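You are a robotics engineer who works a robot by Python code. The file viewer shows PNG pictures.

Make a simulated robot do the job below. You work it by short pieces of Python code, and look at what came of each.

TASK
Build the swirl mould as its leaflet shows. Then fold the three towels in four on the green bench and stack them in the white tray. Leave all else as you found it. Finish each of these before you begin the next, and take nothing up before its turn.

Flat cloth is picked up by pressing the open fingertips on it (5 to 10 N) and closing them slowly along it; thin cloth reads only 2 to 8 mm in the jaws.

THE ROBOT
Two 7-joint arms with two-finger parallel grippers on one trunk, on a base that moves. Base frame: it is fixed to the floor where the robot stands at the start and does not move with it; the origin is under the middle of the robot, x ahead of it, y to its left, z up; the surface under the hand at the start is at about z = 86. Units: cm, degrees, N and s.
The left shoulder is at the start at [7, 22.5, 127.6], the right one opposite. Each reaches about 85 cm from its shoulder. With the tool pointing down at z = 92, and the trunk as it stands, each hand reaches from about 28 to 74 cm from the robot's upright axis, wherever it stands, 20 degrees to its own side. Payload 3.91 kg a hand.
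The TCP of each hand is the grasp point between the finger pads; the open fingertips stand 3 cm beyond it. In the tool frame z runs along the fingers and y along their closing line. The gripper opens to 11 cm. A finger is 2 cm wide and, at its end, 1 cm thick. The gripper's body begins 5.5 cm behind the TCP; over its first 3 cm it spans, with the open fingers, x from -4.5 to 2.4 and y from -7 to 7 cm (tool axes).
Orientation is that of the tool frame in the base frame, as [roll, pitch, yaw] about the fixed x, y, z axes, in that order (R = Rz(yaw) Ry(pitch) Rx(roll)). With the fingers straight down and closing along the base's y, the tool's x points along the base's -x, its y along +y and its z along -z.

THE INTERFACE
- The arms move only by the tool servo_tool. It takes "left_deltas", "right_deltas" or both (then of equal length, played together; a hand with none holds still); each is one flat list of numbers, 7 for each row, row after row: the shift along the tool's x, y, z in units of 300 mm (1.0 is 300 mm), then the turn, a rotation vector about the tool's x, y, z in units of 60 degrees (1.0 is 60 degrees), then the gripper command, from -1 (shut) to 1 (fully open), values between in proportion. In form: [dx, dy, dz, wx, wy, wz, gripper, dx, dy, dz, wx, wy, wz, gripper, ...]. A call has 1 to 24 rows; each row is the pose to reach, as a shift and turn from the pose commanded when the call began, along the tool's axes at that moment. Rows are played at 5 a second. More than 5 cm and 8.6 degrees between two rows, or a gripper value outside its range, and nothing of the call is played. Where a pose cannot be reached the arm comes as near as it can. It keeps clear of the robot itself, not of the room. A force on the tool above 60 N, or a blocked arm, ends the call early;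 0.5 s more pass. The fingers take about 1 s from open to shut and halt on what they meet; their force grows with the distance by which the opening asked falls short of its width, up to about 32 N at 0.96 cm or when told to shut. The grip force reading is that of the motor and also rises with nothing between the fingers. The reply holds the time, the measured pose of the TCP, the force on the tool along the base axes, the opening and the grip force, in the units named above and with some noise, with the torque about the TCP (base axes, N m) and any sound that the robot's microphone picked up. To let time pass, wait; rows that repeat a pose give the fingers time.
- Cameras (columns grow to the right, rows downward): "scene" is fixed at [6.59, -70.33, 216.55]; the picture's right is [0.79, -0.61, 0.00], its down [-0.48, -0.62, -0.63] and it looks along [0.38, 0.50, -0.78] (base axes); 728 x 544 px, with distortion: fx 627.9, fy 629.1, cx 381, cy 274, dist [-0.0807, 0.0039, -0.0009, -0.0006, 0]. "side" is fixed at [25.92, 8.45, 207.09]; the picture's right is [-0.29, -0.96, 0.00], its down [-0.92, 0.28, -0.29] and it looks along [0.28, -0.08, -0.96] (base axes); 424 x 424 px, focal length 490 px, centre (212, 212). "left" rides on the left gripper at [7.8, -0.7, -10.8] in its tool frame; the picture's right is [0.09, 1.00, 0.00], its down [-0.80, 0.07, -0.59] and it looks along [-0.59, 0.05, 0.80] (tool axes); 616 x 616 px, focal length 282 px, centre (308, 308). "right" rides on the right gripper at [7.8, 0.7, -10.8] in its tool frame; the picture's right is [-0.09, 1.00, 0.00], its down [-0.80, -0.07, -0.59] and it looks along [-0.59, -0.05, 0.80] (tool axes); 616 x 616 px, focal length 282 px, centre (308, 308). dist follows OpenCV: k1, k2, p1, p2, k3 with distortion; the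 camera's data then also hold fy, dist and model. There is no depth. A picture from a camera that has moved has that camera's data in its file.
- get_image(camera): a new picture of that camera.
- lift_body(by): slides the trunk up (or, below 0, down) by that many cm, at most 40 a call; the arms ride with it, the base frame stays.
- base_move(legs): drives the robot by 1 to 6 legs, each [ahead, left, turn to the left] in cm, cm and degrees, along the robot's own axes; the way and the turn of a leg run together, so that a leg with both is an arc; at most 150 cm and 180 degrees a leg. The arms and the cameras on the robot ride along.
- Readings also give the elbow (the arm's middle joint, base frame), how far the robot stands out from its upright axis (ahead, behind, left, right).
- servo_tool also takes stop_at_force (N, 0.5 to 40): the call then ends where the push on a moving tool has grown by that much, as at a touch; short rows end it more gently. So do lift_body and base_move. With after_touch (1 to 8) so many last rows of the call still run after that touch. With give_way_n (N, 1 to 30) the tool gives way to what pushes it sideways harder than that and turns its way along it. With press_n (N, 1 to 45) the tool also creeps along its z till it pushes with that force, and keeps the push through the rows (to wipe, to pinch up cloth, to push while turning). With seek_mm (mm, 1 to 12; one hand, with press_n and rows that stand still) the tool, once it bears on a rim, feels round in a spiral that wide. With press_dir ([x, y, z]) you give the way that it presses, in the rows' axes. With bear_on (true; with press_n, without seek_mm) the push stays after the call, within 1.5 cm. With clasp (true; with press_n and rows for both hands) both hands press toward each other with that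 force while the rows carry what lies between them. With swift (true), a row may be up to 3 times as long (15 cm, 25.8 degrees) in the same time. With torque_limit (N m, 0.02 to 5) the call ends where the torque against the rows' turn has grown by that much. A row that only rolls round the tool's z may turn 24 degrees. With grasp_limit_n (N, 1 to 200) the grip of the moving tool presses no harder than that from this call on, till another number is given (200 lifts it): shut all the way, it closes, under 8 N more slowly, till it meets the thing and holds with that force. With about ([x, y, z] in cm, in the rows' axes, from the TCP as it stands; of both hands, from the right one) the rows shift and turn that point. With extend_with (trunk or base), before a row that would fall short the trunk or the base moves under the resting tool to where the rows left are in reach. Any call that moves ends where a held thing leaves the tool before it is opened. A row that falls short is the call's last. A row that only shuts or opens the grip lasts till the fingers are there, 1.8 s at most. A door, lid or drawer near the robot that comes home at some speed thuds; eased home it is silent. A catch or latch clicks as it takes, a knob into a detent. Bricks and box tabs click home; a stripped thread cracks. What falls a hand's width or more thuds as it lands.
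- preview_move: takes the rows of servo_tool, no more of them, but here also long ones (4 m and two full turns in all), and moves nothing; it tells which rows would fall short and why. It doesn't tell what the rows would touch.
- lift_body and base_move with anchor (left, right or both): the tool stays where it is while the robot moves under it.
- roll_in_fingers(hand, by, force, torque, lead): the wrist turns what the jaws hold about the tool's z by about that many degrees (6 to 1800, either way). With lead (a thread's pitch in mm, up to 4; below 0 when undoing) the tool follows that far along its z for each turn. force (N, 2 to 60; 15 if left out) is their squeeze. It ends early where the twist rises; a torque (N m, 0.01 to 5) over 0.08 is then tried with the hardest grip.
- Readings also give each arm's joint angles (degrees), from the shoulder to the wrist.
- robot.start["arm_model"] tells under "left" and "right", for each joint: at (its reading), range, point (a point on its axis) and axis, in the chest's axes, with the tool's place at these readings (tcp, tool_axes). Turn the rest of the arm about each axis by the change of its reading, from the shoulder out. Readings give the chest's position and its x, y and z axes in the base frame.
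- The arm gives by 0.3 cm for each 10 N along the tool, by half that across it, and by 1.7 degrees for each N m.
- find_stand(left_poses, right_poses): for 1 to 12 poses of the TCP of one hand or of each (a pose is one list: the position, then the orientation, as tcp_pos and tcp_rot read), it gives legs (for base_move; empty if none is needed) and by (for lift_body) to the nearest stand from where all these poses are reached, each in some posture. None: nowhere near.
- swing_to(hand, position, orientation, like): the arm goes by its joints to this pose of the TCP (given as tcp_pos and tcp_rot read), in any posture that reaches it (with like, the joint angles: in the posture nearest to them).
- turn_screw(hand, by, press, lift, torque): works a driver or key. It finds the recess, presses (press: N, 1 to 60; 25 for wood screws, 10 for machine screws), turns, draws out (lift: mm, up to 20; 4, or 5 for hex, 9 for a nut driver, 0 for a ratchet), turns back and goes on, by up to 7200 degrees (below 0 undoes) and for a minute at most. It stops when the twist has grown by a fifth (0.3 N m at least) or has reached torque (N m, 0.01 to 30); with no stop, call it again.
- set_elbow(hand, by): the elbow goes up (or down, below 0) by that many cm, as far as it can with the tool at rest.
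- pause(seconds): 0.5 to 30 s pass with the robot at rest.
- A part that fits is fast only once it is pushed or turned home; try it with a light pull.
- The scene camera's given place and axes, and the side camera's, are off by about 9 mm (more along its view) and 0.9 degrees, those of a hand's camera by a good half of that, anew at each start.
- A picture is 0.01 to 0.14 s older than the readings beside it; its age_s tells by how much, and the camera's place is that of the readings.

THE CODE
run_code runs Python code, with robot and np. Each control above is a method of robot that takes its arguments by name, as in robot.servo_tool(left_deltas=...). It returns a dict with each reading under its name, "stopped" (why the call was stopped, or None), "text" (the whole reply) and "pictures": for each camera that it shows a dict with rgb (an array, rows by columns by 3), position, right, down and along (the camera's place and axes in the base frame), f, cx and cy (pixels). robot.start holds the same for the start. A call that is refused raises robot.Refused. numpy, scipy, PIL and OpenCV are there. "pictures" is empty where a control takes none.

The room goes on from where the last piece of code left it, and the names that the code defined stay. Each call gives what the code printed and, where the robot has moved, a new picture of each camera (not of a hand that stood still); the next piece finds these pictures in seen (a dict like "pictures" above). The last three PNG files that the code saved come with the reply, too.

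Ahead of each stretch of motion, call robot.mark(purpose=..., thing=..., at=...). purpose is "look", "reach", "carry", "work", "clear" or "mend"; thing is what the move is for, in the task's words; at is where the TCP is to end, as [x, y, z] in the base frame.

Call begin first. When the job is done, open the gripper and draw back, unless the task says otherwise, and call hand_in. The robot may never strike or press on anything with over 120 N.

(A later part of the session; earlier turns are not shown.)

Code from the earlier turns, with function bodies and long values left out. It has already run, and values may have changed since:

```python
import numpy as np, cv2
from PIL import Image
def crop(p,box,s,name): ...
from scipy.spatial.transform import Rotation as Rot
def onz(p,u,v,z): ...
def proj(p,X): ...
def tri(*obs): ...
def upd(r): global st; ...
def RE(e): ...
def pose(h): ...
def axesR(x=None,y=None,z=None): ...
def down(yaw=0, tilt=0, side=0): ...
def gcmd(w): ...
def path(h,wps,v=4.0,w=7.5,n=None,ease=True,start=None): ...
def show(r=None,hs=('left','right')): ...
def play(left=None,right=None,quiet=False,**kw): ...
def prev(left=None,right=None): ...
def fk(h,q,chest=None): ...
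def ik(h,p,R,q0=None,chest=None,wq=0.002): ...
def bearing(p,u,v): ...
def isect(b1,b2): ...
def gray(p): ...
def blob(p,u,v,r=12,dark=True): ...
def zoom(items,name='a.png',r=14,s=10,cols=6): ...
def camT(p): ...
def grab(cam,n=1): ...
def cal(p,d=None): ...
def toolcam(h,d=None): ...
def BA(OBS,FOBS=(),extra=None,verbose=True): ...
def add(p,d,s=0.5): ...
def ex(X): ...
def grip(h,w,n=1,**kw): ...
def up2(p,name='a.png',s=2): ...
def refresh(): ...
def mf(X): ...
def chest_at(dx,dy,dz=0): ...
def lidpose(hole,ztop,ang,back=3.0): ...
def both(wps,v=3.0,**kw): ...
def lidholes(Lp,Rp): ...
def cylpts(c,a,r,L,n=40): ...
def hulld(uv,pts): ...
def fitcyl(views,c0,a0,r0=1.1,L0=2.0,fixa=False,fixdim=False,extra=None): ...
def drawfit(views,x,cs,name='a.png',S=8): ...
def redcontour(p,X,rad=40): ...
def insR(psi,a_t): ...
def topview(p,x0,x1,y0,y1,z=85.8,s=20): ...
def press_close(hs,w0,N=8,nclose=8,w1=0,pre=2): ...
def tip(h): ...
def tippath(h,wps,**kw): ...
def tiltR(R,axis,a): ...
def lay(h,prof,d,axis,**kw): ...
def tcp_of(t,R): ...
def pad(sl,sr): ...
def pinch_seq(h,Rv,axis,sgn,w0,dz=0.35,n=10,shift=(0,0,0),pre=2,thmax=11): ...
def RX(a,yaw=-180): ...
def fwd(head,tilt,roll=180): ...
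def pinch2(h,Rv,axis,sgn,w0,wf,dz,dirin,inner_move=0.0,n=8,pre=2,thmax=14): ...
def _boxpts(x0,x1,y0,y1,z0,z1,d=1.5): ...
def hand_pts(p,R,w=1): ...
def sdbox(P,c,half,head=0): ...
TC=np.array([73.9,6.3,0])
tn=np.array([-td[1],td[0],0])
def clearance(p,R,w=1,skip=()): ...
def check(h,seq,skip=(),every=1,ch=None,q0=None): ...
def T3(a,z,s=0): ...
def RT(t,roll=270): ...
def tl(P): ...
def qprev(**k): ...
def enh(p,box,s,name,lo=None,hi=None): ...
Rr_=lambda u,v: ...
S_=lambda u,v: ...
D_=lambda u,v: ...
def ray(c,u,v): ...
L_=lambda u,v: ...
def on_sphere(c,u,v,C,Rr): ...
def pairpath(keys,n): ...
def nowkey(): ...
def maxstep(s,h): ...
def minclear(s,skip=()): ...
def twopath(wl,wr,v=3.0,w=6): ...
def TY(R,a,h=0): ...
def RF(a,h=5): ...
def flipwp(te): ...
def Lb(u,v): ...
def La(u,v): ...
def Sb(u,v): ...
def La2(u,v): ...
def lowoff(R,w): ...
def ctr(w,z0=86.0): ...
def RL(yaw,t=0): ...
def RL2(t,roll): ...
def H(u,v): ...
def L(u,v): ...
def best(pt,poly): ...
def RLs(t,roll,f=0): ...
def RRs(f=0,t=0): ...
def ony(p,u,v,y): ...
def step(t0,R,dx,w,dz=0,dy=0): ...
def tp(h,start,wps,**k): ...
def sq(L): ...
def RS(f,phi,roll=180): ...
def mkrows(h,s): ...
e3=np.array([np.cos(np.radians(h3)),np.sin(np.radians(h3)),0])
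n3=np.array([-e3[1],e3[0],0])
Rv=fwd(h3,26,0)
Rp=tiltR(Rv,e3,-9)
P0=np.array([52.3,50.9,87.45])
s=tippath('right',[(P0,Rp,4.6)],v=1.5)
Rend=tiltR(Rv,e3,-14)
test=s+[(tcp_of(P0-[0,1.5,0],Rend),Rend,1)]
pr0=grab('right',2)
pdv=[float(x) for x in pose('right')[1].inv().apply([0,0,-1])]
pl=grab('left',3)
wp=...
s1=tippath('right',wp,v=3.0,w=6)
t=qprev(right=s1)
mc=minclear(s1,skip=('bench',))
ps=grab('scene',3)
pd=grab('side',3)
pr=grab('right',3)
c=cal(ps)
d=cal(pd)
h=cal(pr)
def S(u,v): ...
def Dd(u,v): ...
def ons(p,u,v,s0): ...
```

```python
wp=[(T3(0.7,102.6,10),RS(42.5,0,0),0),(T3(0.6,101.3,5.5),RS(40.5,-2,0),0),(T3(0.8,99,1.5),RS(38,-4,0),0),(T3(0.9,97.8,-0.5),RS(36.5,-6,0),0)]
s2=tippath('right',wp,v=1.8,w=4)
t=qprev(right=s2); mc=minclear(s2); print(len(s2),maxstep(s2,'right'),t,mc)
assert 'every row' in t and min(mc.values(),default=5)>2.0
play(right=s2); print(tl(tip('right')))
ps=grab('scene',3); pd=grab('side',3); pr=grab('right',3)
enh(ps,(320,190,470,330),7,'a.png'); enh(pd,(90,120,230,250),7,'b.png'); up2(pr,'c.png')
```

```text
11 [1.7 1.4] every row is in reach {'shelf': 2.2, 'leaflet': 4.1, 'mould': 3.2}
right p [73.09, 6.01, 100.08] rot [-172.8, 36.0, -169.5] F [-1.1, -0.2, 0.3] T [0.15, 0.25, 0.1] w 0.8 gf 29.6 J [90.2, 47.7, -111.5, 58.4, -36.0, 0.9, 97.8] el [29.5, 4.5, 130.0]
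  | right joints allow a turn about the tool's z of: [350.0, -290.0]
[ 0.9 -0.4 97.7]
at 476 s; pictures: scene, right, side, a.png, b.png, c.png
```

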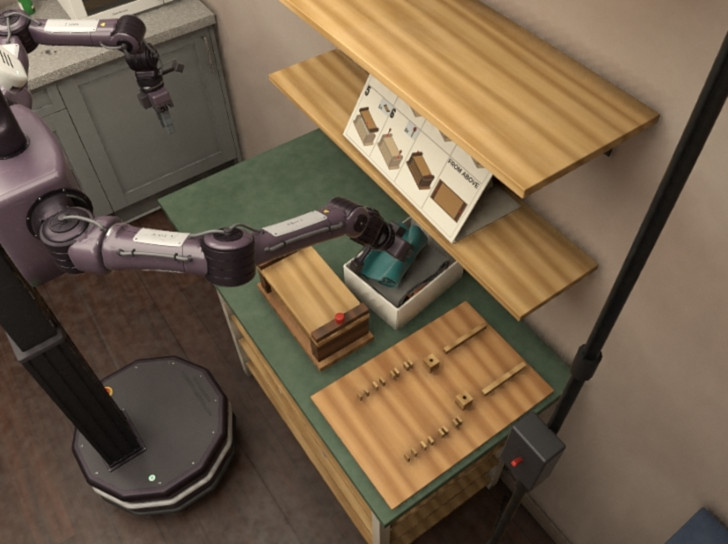

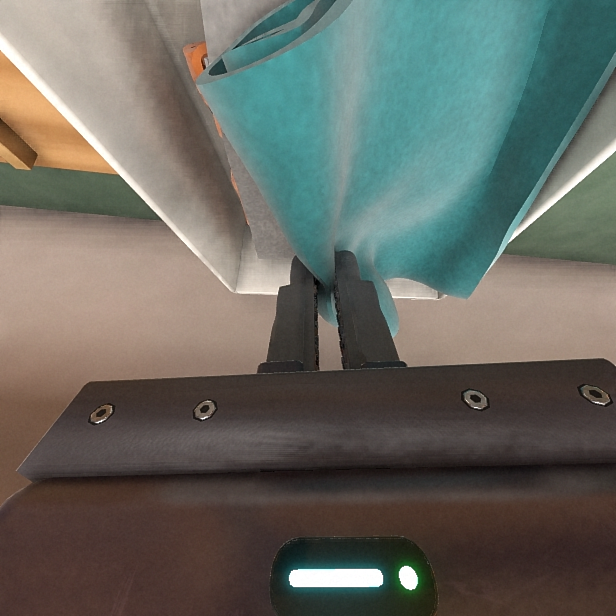

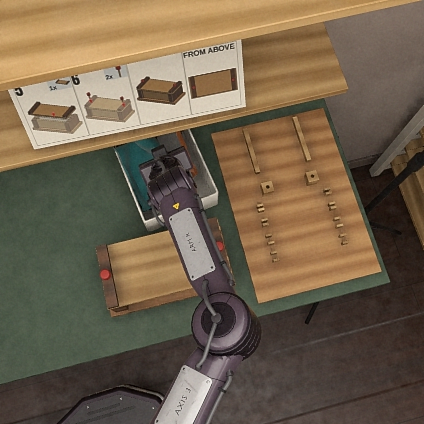

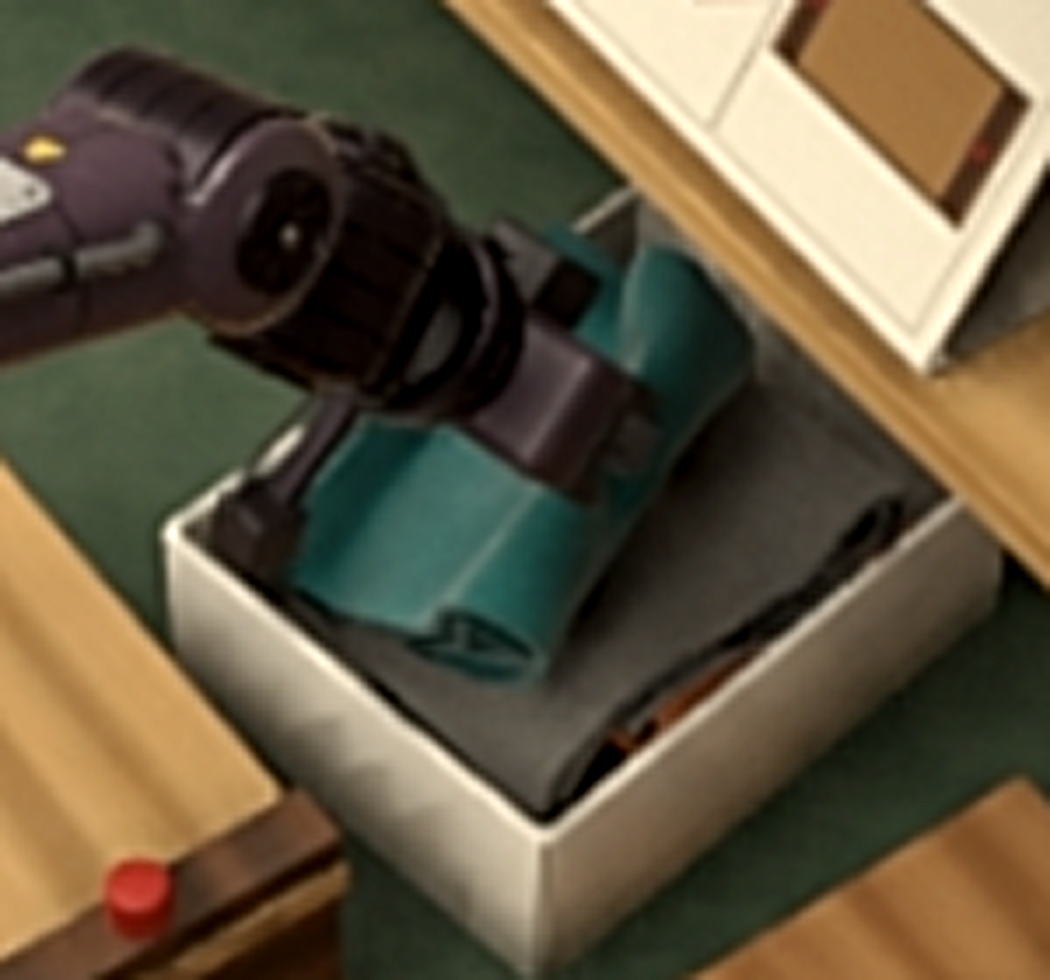

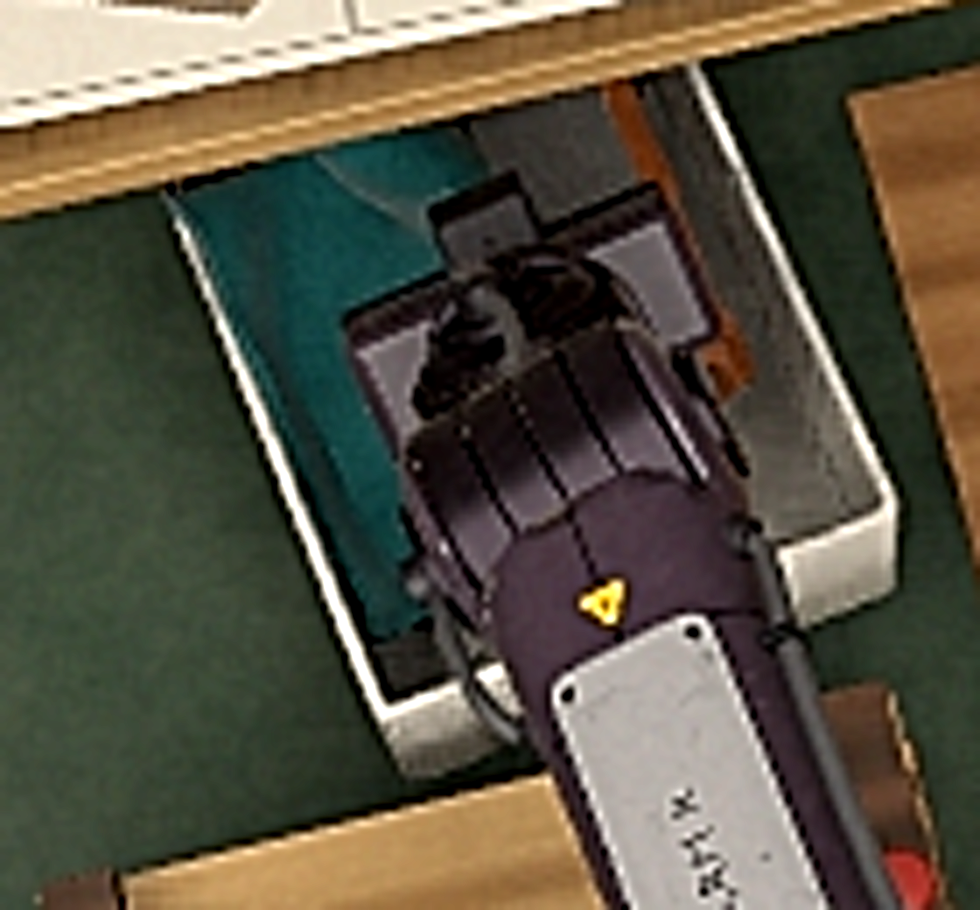

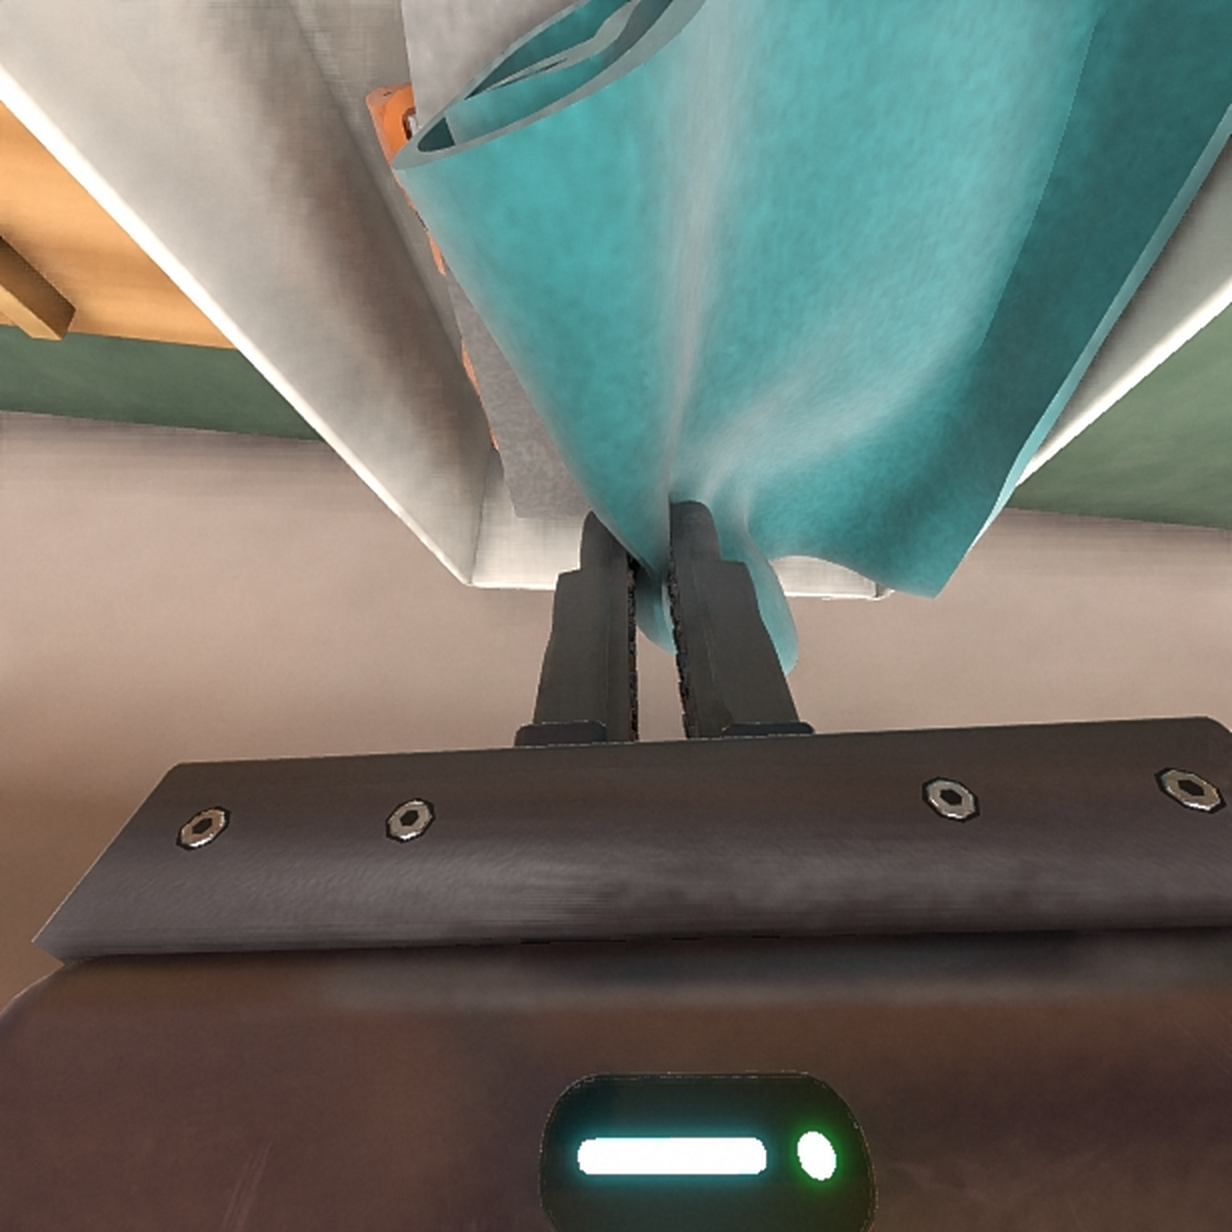

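```python
def RY(f,phi,yaw): return Rot.from_euler('z',yaw,degrees=True)*RS(f,phi,0)
wp=[(T3(1.1,96.6,-2.5),RY(35,-6,-3),0),(T3(1.4,95.3,-4.3),RY(34,-6,-7),0)]
s3=tippath('right',wp,v=1.2,w=3)
t=qprev(right=s3); mc=minclear(s3); print(len(s3),maxstep(s3,'right'),t,mc)
assert 'every row' in t and min(mc.values(),default=5)>1.6
play(right=s3,stop_at_force=10); print(tl(tip('right')))
ps=grab('scene',3); pd=grab('side',3); pr=grab('right',3)
enh(ps,(320,190,470,330),7,'a.png'); enh(pd,(90,120,230,250),7,'b.png'); up2(pr,'c.png')
```

```text
6 [0.9 1.9] every row is in reach {'shelf': 1.8, 'leaflet': 3.8, 'mould': 2.5, 'trayN': 4.7, 'trayR': 3.3}
right p [74.11, 2.43, 97.82] rot [-172.8, 33.9, -176.5] F [-2.0, -1.2, -0.1] T [0.4, -0.12, 0.4] w 0.8 gf 29.0 J [86.1, 41.9, -110.8, 44.9, -37.4, 3.4, 99.6] el [31.4, 6.8, 128.4]
  | right joints allow a turn about the tool's z of: [340.0, -290.0]
[ 1.4 -4.3 95.3]
at 479 s; pictures: scene, right, side, a.png, b.png, c.png
```

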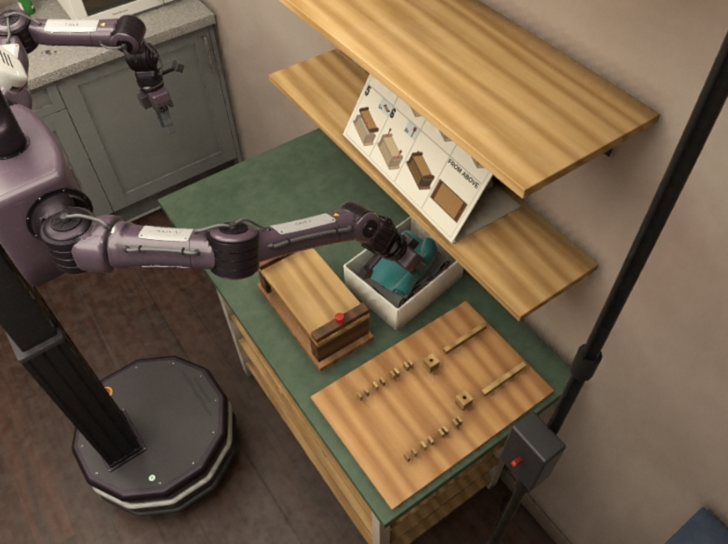

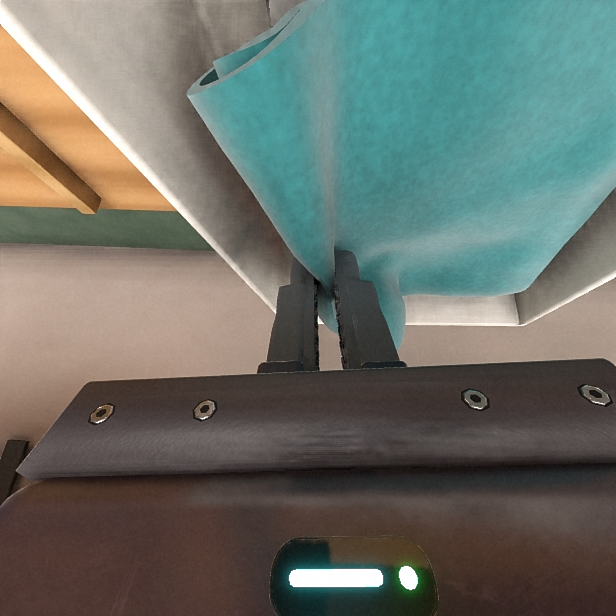

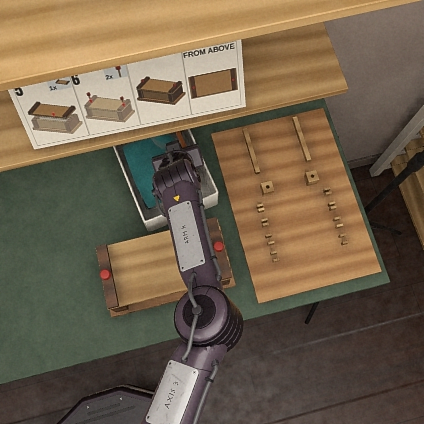

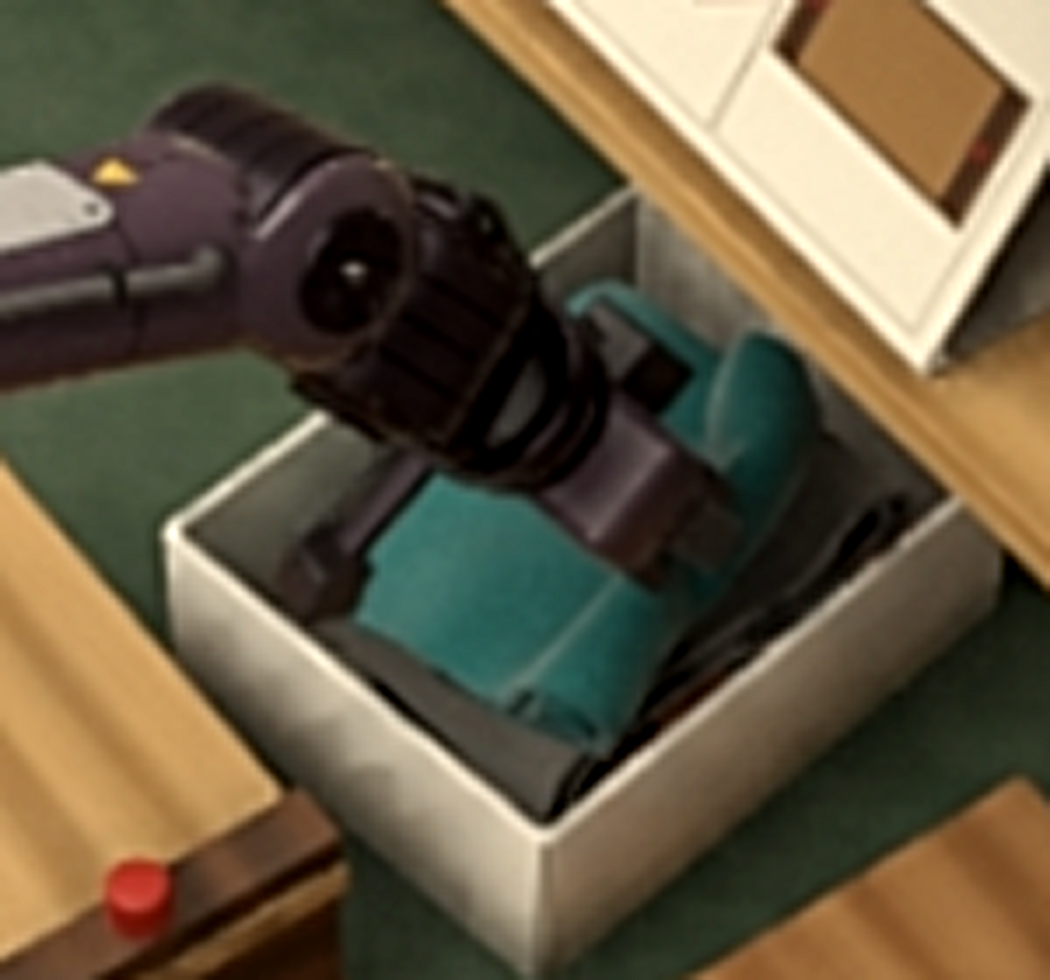

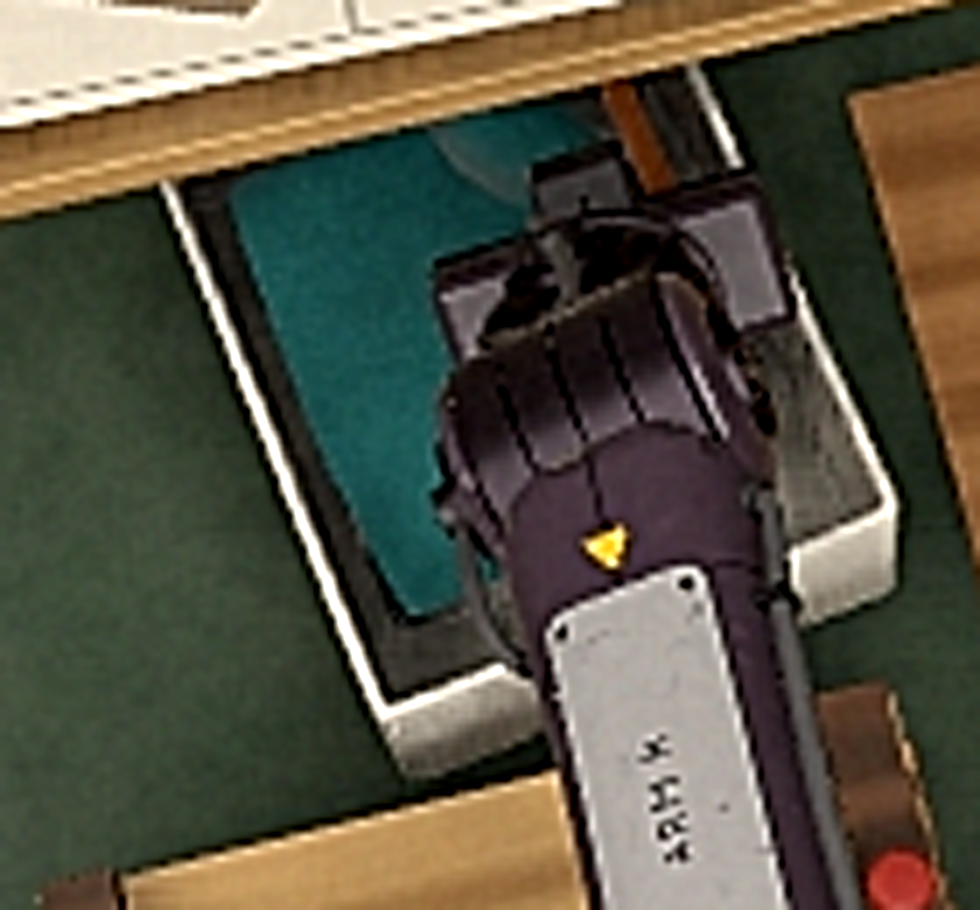

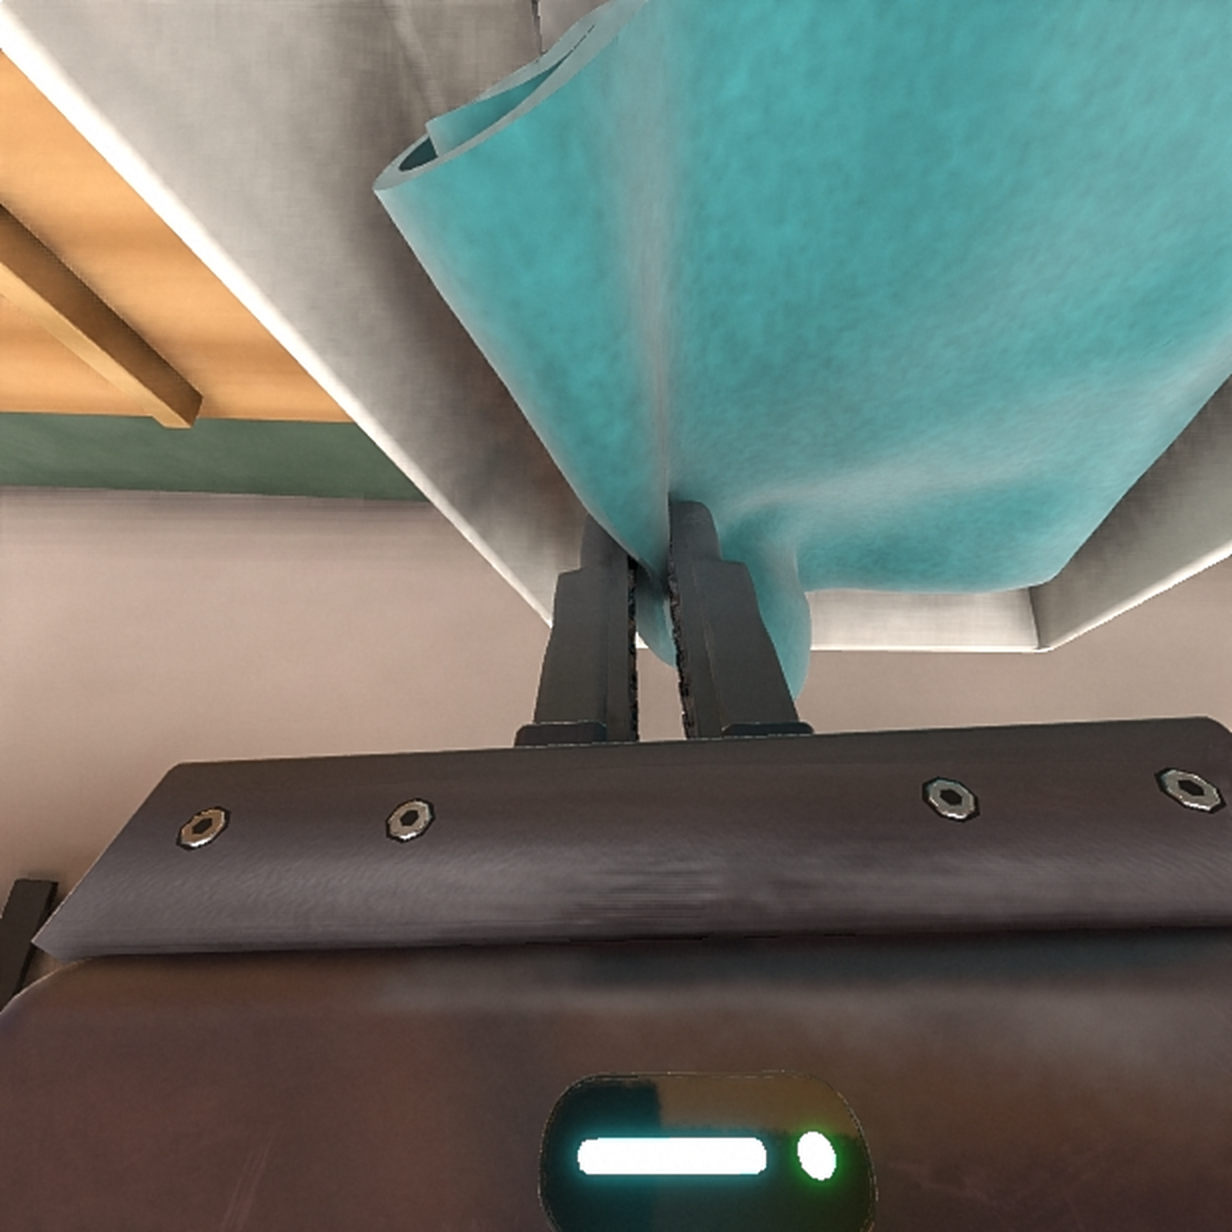

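```python
def sq(L): return [(tcp_of(T3(a,z,s_),RY(f,phi,yw)),RY(f,phi,yw),w) for a,z,s_,f,phi,yw,w in L]
s5=sq([(1.4,95.3,-4.3,34,-6,-7,2.2),(1.4,95.3,-4.6,34,-6,-7,2.8),(1.4,95.4,-5.1,34.5,-7,-7,3.2),(1.3,95.7,-5.6,35,-8,-7,3.2),(1.0,96.4,-6.0,36,-9,-7,3.2),(0.3,97.5,-6.3,37,-9,-7,3.2),(-1,99,-6.2,38,-8,-6,3.4),(-3,101,-5.5,38,-6,-5,3.8),(-5.5,103,-4.3,37,-4,-4,4.4),(-8.3,105,-2.8,35,-2,-3,5),(-11,106.8,-1.2,33,0,-2,5.5),(-12.5,107.8,-0.3,32,0,-1,6)])
t=qprev(right=s5); mc=minclear(s5); print(maxstep(s5,'right'),t,mc)
assert 'every row' in t and min(mc.values(),default=5)>1.0
robot.mark(purpose='clear',thing='teal towel',at=list(np.round(s5[-1][0],1)))
play(right=s5)
ps=grab('scene',4); pd=grab('side',4); pr=grab('right',3)
enh(ps,(335,205,470,335),8,'a.png'); enh(pd,(100,120,230,250),7,'b.png'); enh(pr,(100,20,560,380),2.5,'c.png')
```

```text
[3.7 3. ] every row is in reach {'shelf': 1.8, 'leaflet': 3.7, 'mould': 2.4, 'trayN': 4.6, 'trayR': 1.0}
Traceback (most recent call last):
  File "code212", line 4, in <module>
    assert 'every row' in t and min(mc.values(),default=5)>1.0
           ^^^^^^^^^^^^^^^^^^^^^^^^^^^^^^^^^^^^^^^^^^^^^^^^^^^
AssertionError
at 479 s; pictures: scene, side
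```

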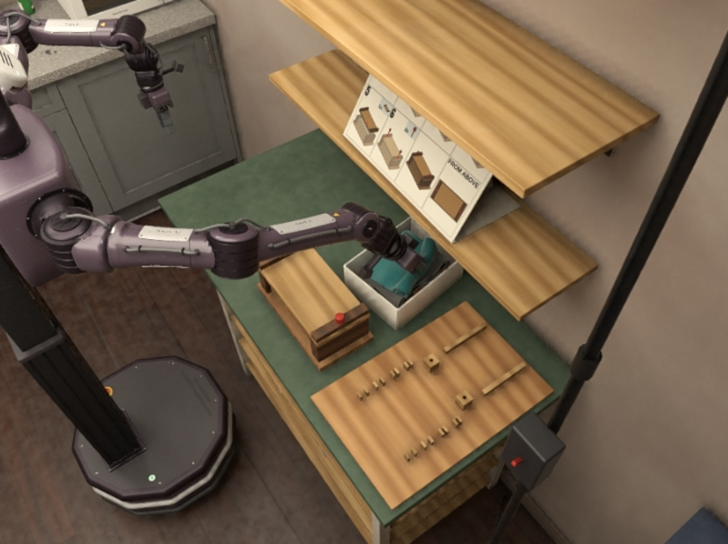

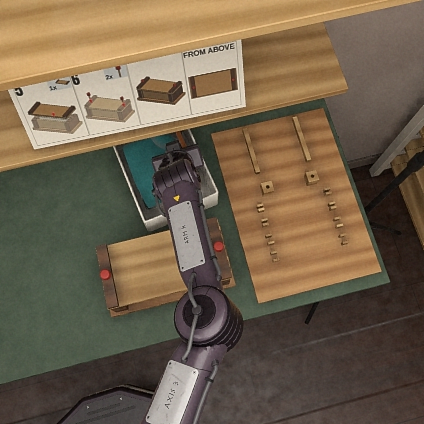

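```python
s5=sq([(1.4,95.3,-4.3,34,-6,-7,2.2),(1.4,95.4,-4.6,34.3,-6,-7,2.7),(1.35,95.65,-5.0,35,-7,-7,3.0),(1.2,96.05,-5.5,35.7,-8,-7,3.0),(0.9,96.7,-5.9,36.5,-9,-7,3.0),(0.3,97.6,-6.2,37.3,-9,-7,3.0),(-1,99,-6.2,38,-8,-6,3.4),(-3,101,-5.5,38,-6,-5,3.8),(-5.5,103,-4.3,37,-4,-4,4.4),(-8.3,105,-2.8,35,-2,-3,5),(-11,106.8,-1.2,33,0,-2,5.5),(-12.5,107.8,-0.3,32,0,-1,6)])
t=qprev(right=s5); mc=minclear(s5); print(maxstep(s5,'right'),t,mc)
assert 'every row' in t and min(mc.values(),default=5)>1.2
robot.mark(purpose='clear',thing='teal towel',at=list(np.round(s5[-1][0],1)))
play(right=s5)
ps=grab('scene',4); pd=grab('side',4); pr=grab('right',3)
enh(ps,(335,205,470,335),8,'a.png'); enh(pd,(100,120,230,250),7,'b.png'); enh(pr,(100,20,560,380),2.5,'c.png')
```

```text
[3.7 3. ] every row is in reach {'shelf': 1.8, 'leaflet': 3.8, 'mould': 2.4, 'trayN': 4.7, 'trayR': 1.3}
right p [59.87, 4.33, 110.38] rot [-180.0, 32.3, -174.5] F [-0.7, -1.1, -0.5] T [0.29, -0.18, -0.01] w 5.98 gf 0.0 J [108.0, 74.7, -108.1, 91.4, -57.3, -1.4, 101.0] el [17.3, -2.9, 133.2]
  | right joints allow a turn about the tool's z of: [70.0, -280.0]
at 482 s; pictures: scene, right, side, a.png, b.png, c.png
```

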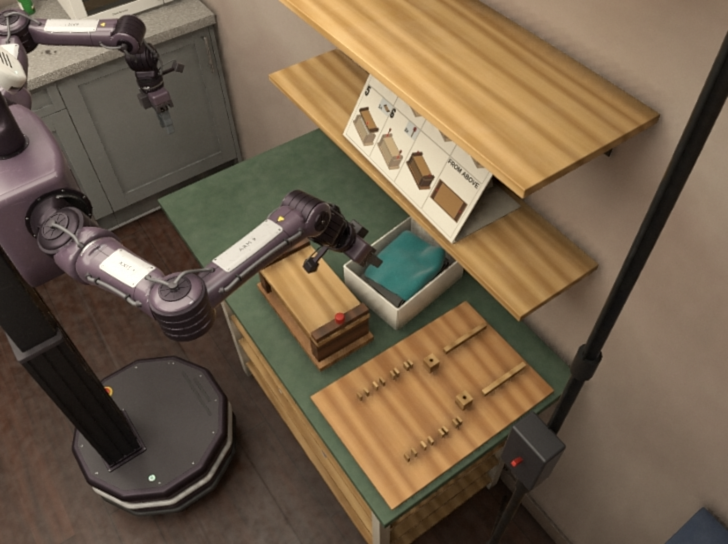

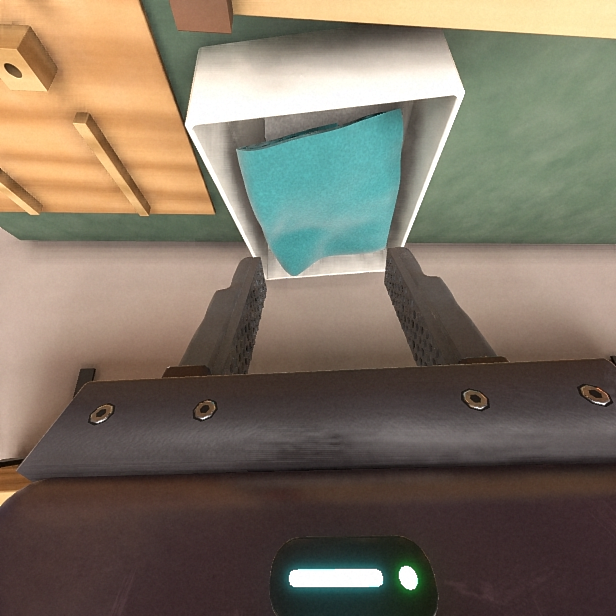

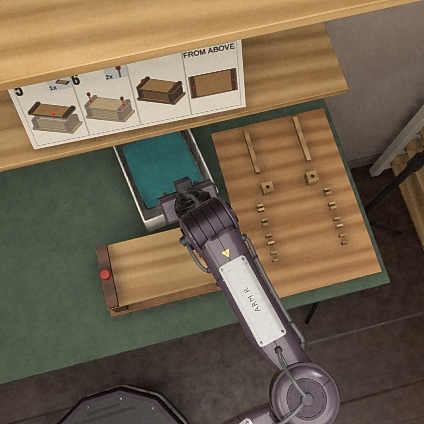

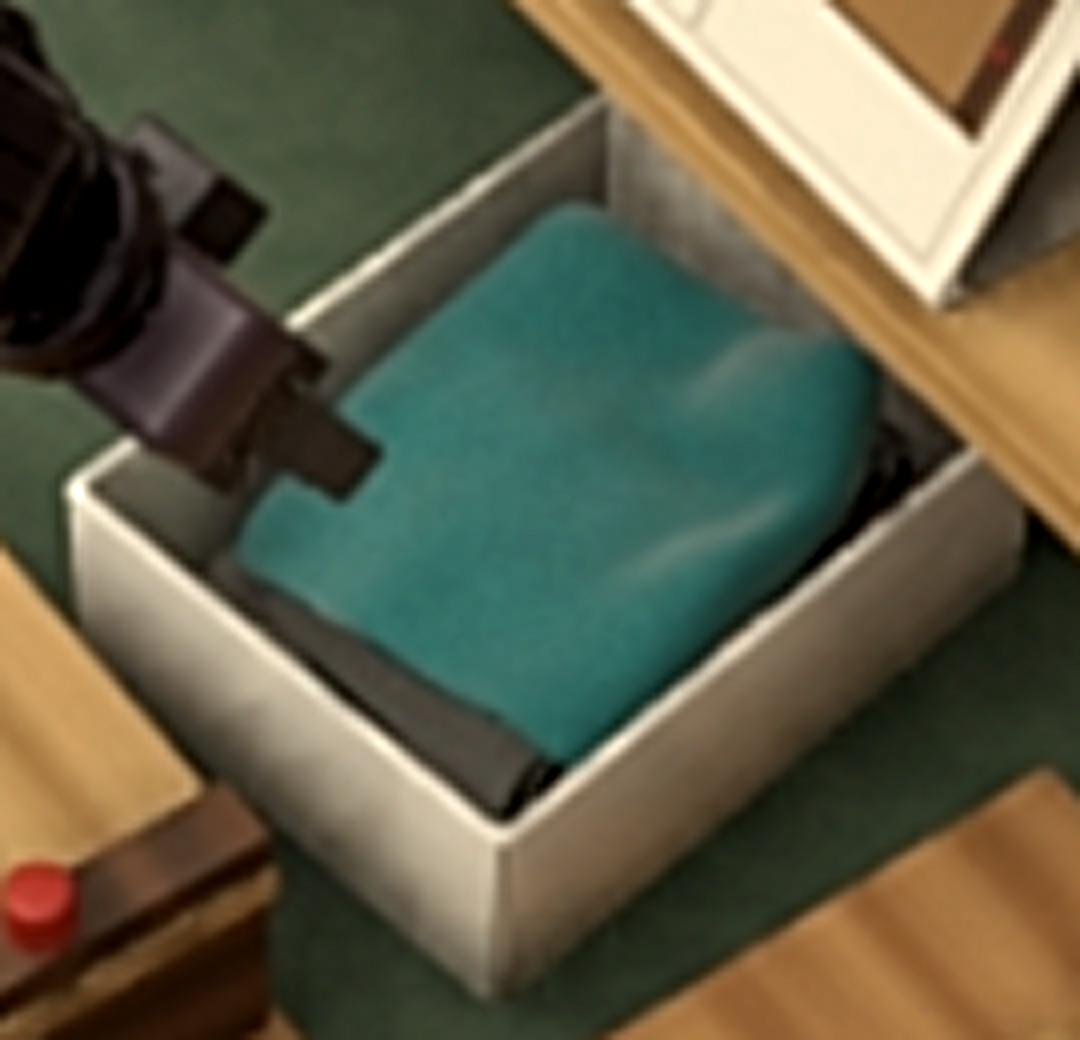

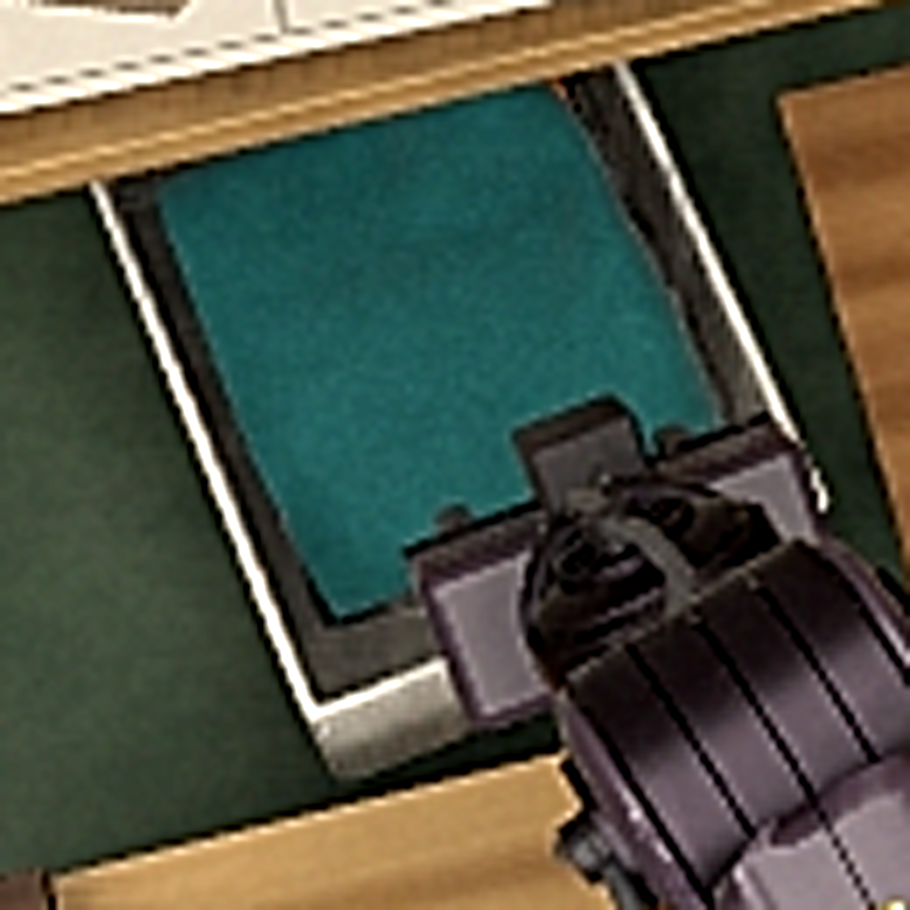

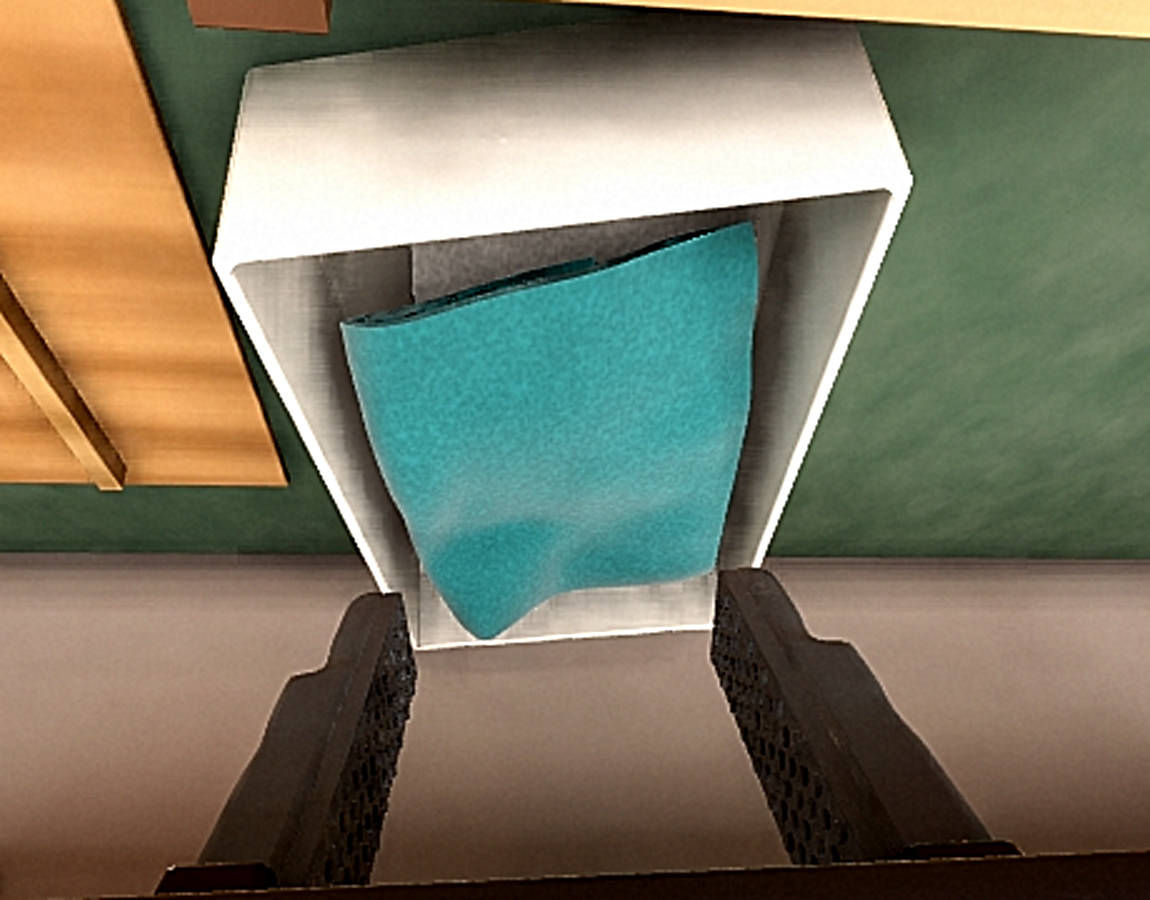

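```python
pr=grab('right',10); ps=grab('scene',10); pd=grab('side',8)
enh(pr,(230,95,420,175),7,'a.png',lo=10,hi=200); enh(pr,(315,95,415,150),13,'b.png',lo=10,hi=180); enh(ps,(355,260,415,312),18,'c.png',lo=10,hi=110)
c=cal(ps); h=cal(pr); d=cal(pd)
def Hc(u,v): return (h,100+u/2.5,20+v/2.5)
def Sa(u,v): return (c,335+u/8,205+v/8)
for nm,o in dict(nearL=(Hc(750,222),Sa(238,555),(d,100+335/7,120+618/7)),nearR=(Hc(342,325),Sa(565,765)),farL=(Hc(715,570),Sa(575,203),(d,100+160/7,120+190/7)),farR=(Hc(487,638),Sa(835,335))).items():
    X,e=tri(*o); print(nm,tl(X),e)
print([tl(onz(*Hc(595,260),z)) for z in (89,90,91)])
```

```text
nearL [-7.1  7.4 88.7] [0.09, 0.04, 0.07]
nearR [-7.3 -7.6 92.2] [0.02, 0.02]
farL [ 8.8  7.8 93.4] [0.29, 0.04, 0.27]
farR [ 8.  -4.4 97.1] [0.16, 0.16]
[array([-6.4,  1.7, 89. ]), array([-7.2,  1.6, 90. ]), array([-7.9,  1.5, 91. ])]
at 482 s; pictures: a.png, b.png, c.png
```

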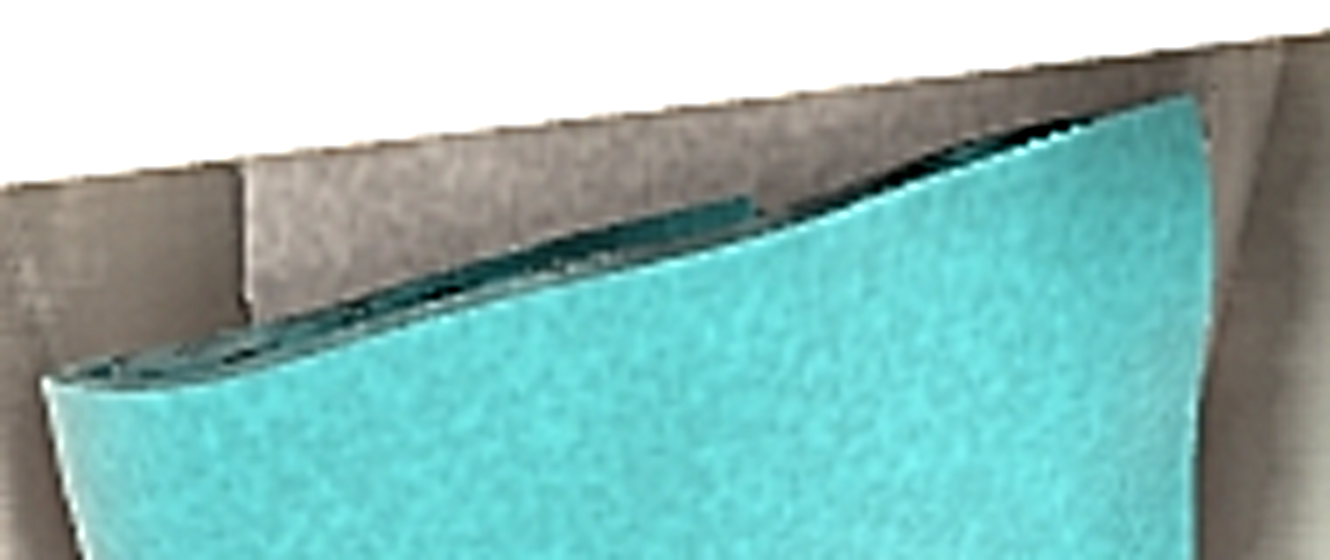

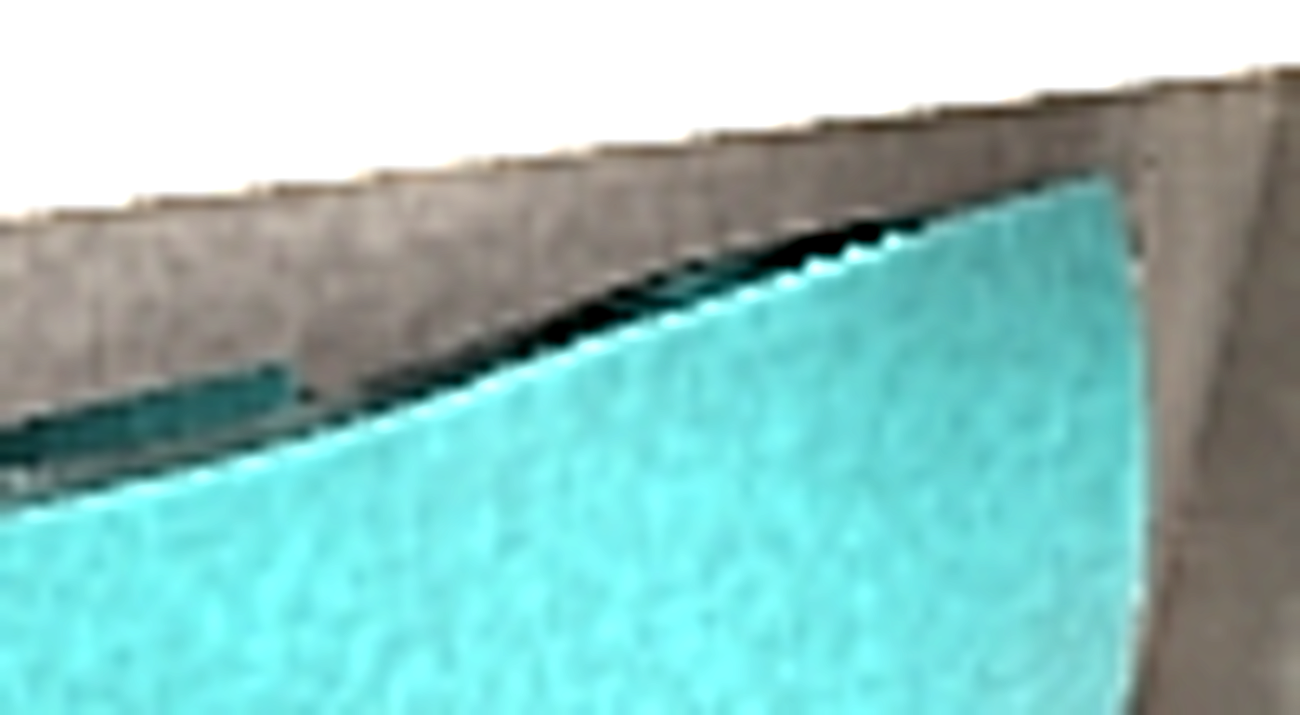

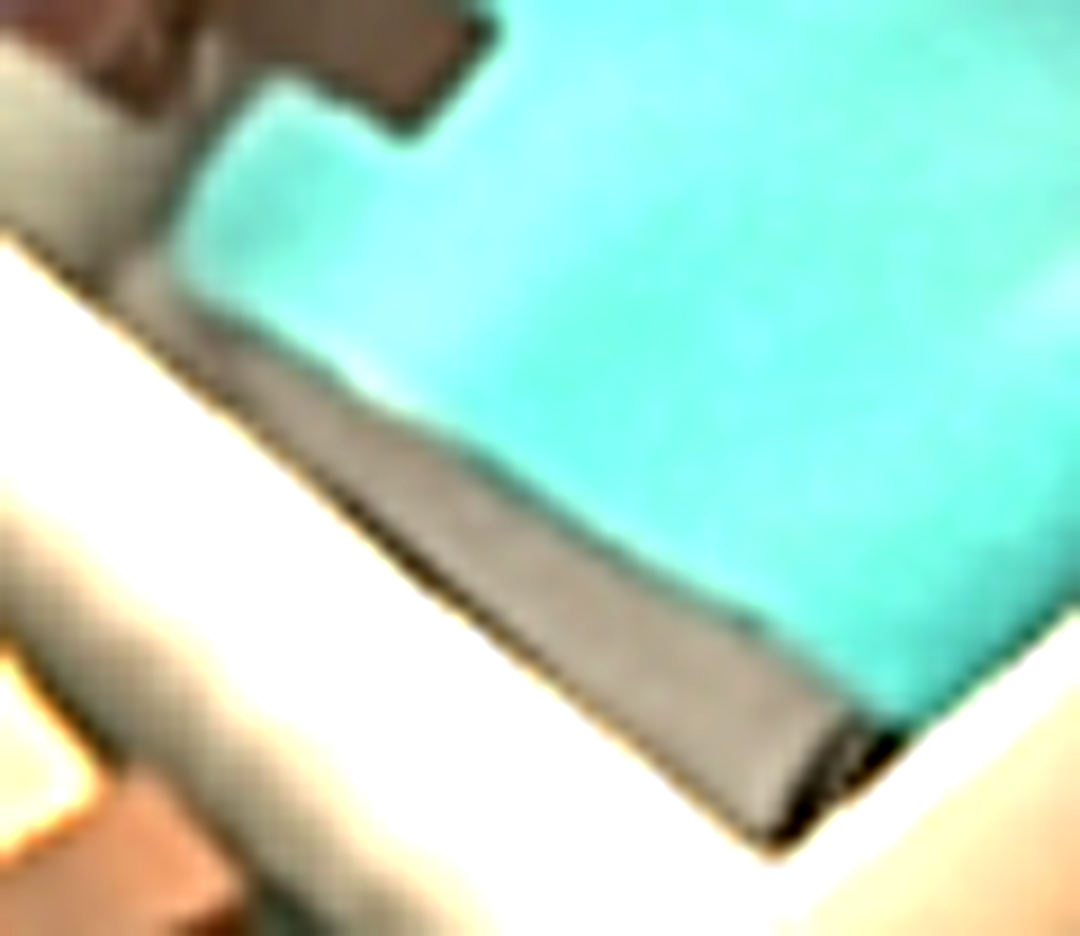

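```python
def grabf(cam,n):
    return np.mean([robot.get_image(camera=cam)['pictures'][cam]['rgb'].astype(float) for i in range(n)],0)
F=grabf('right',24)
def gam(F,box,s,name,g=0.5,hi=200):
    a=np.clip(F[box[1]:box[3],box[0]:box[2]]/hi,0,1)**g*255
    im=cv2.resize(a.astype(np.float32),None,fx=s,fy=s,interpolation=cv2.INTER_CUBIC)
    Image.fromarray(np.clip(im,0,255).astype(np.uint8)).save(name)
gam(F,(230,118,330,160),14,'a.png',0.7); gam(F,(315,100,410,140),14,'b.png',0.7)
print(h['position'],tl(h['position']))
for nm,(u,v) in dict(step=(755,200),bit=(970,150),gapend=(1085,120),top=(1190,95)).items():
    print(nm,[tl(onz(h,230+u/7,95+v/7,z)) for z in (88.5,89.5,90.5)])
```

```text
[ 48.95   3.1  114.68] [-25.2  -0.4 114.7]
step [array([-6.1,  1.7, 88.5]), array([-6.9,  1.6, 89.5]), array([-7.6,  1.6, 90.5])]
bit [array([-6.5,  4.6, 88.5]), array([-7.2,  4.4, 89.5]), array([-7.9,  4.2, 90.5])]
gapend [array([-6.7,  6.1, 88.5]), array([-7.4,  5.8, 89.5]), array([-8.1,  5.6, 90.5])]
top [array([-6.9,  7.4, 88.5]), array([-7.6,  7.1, 89.5]), array([-8.3,  6.8, 90.5])]
at 482 s; pictures: a.png, b.png
```

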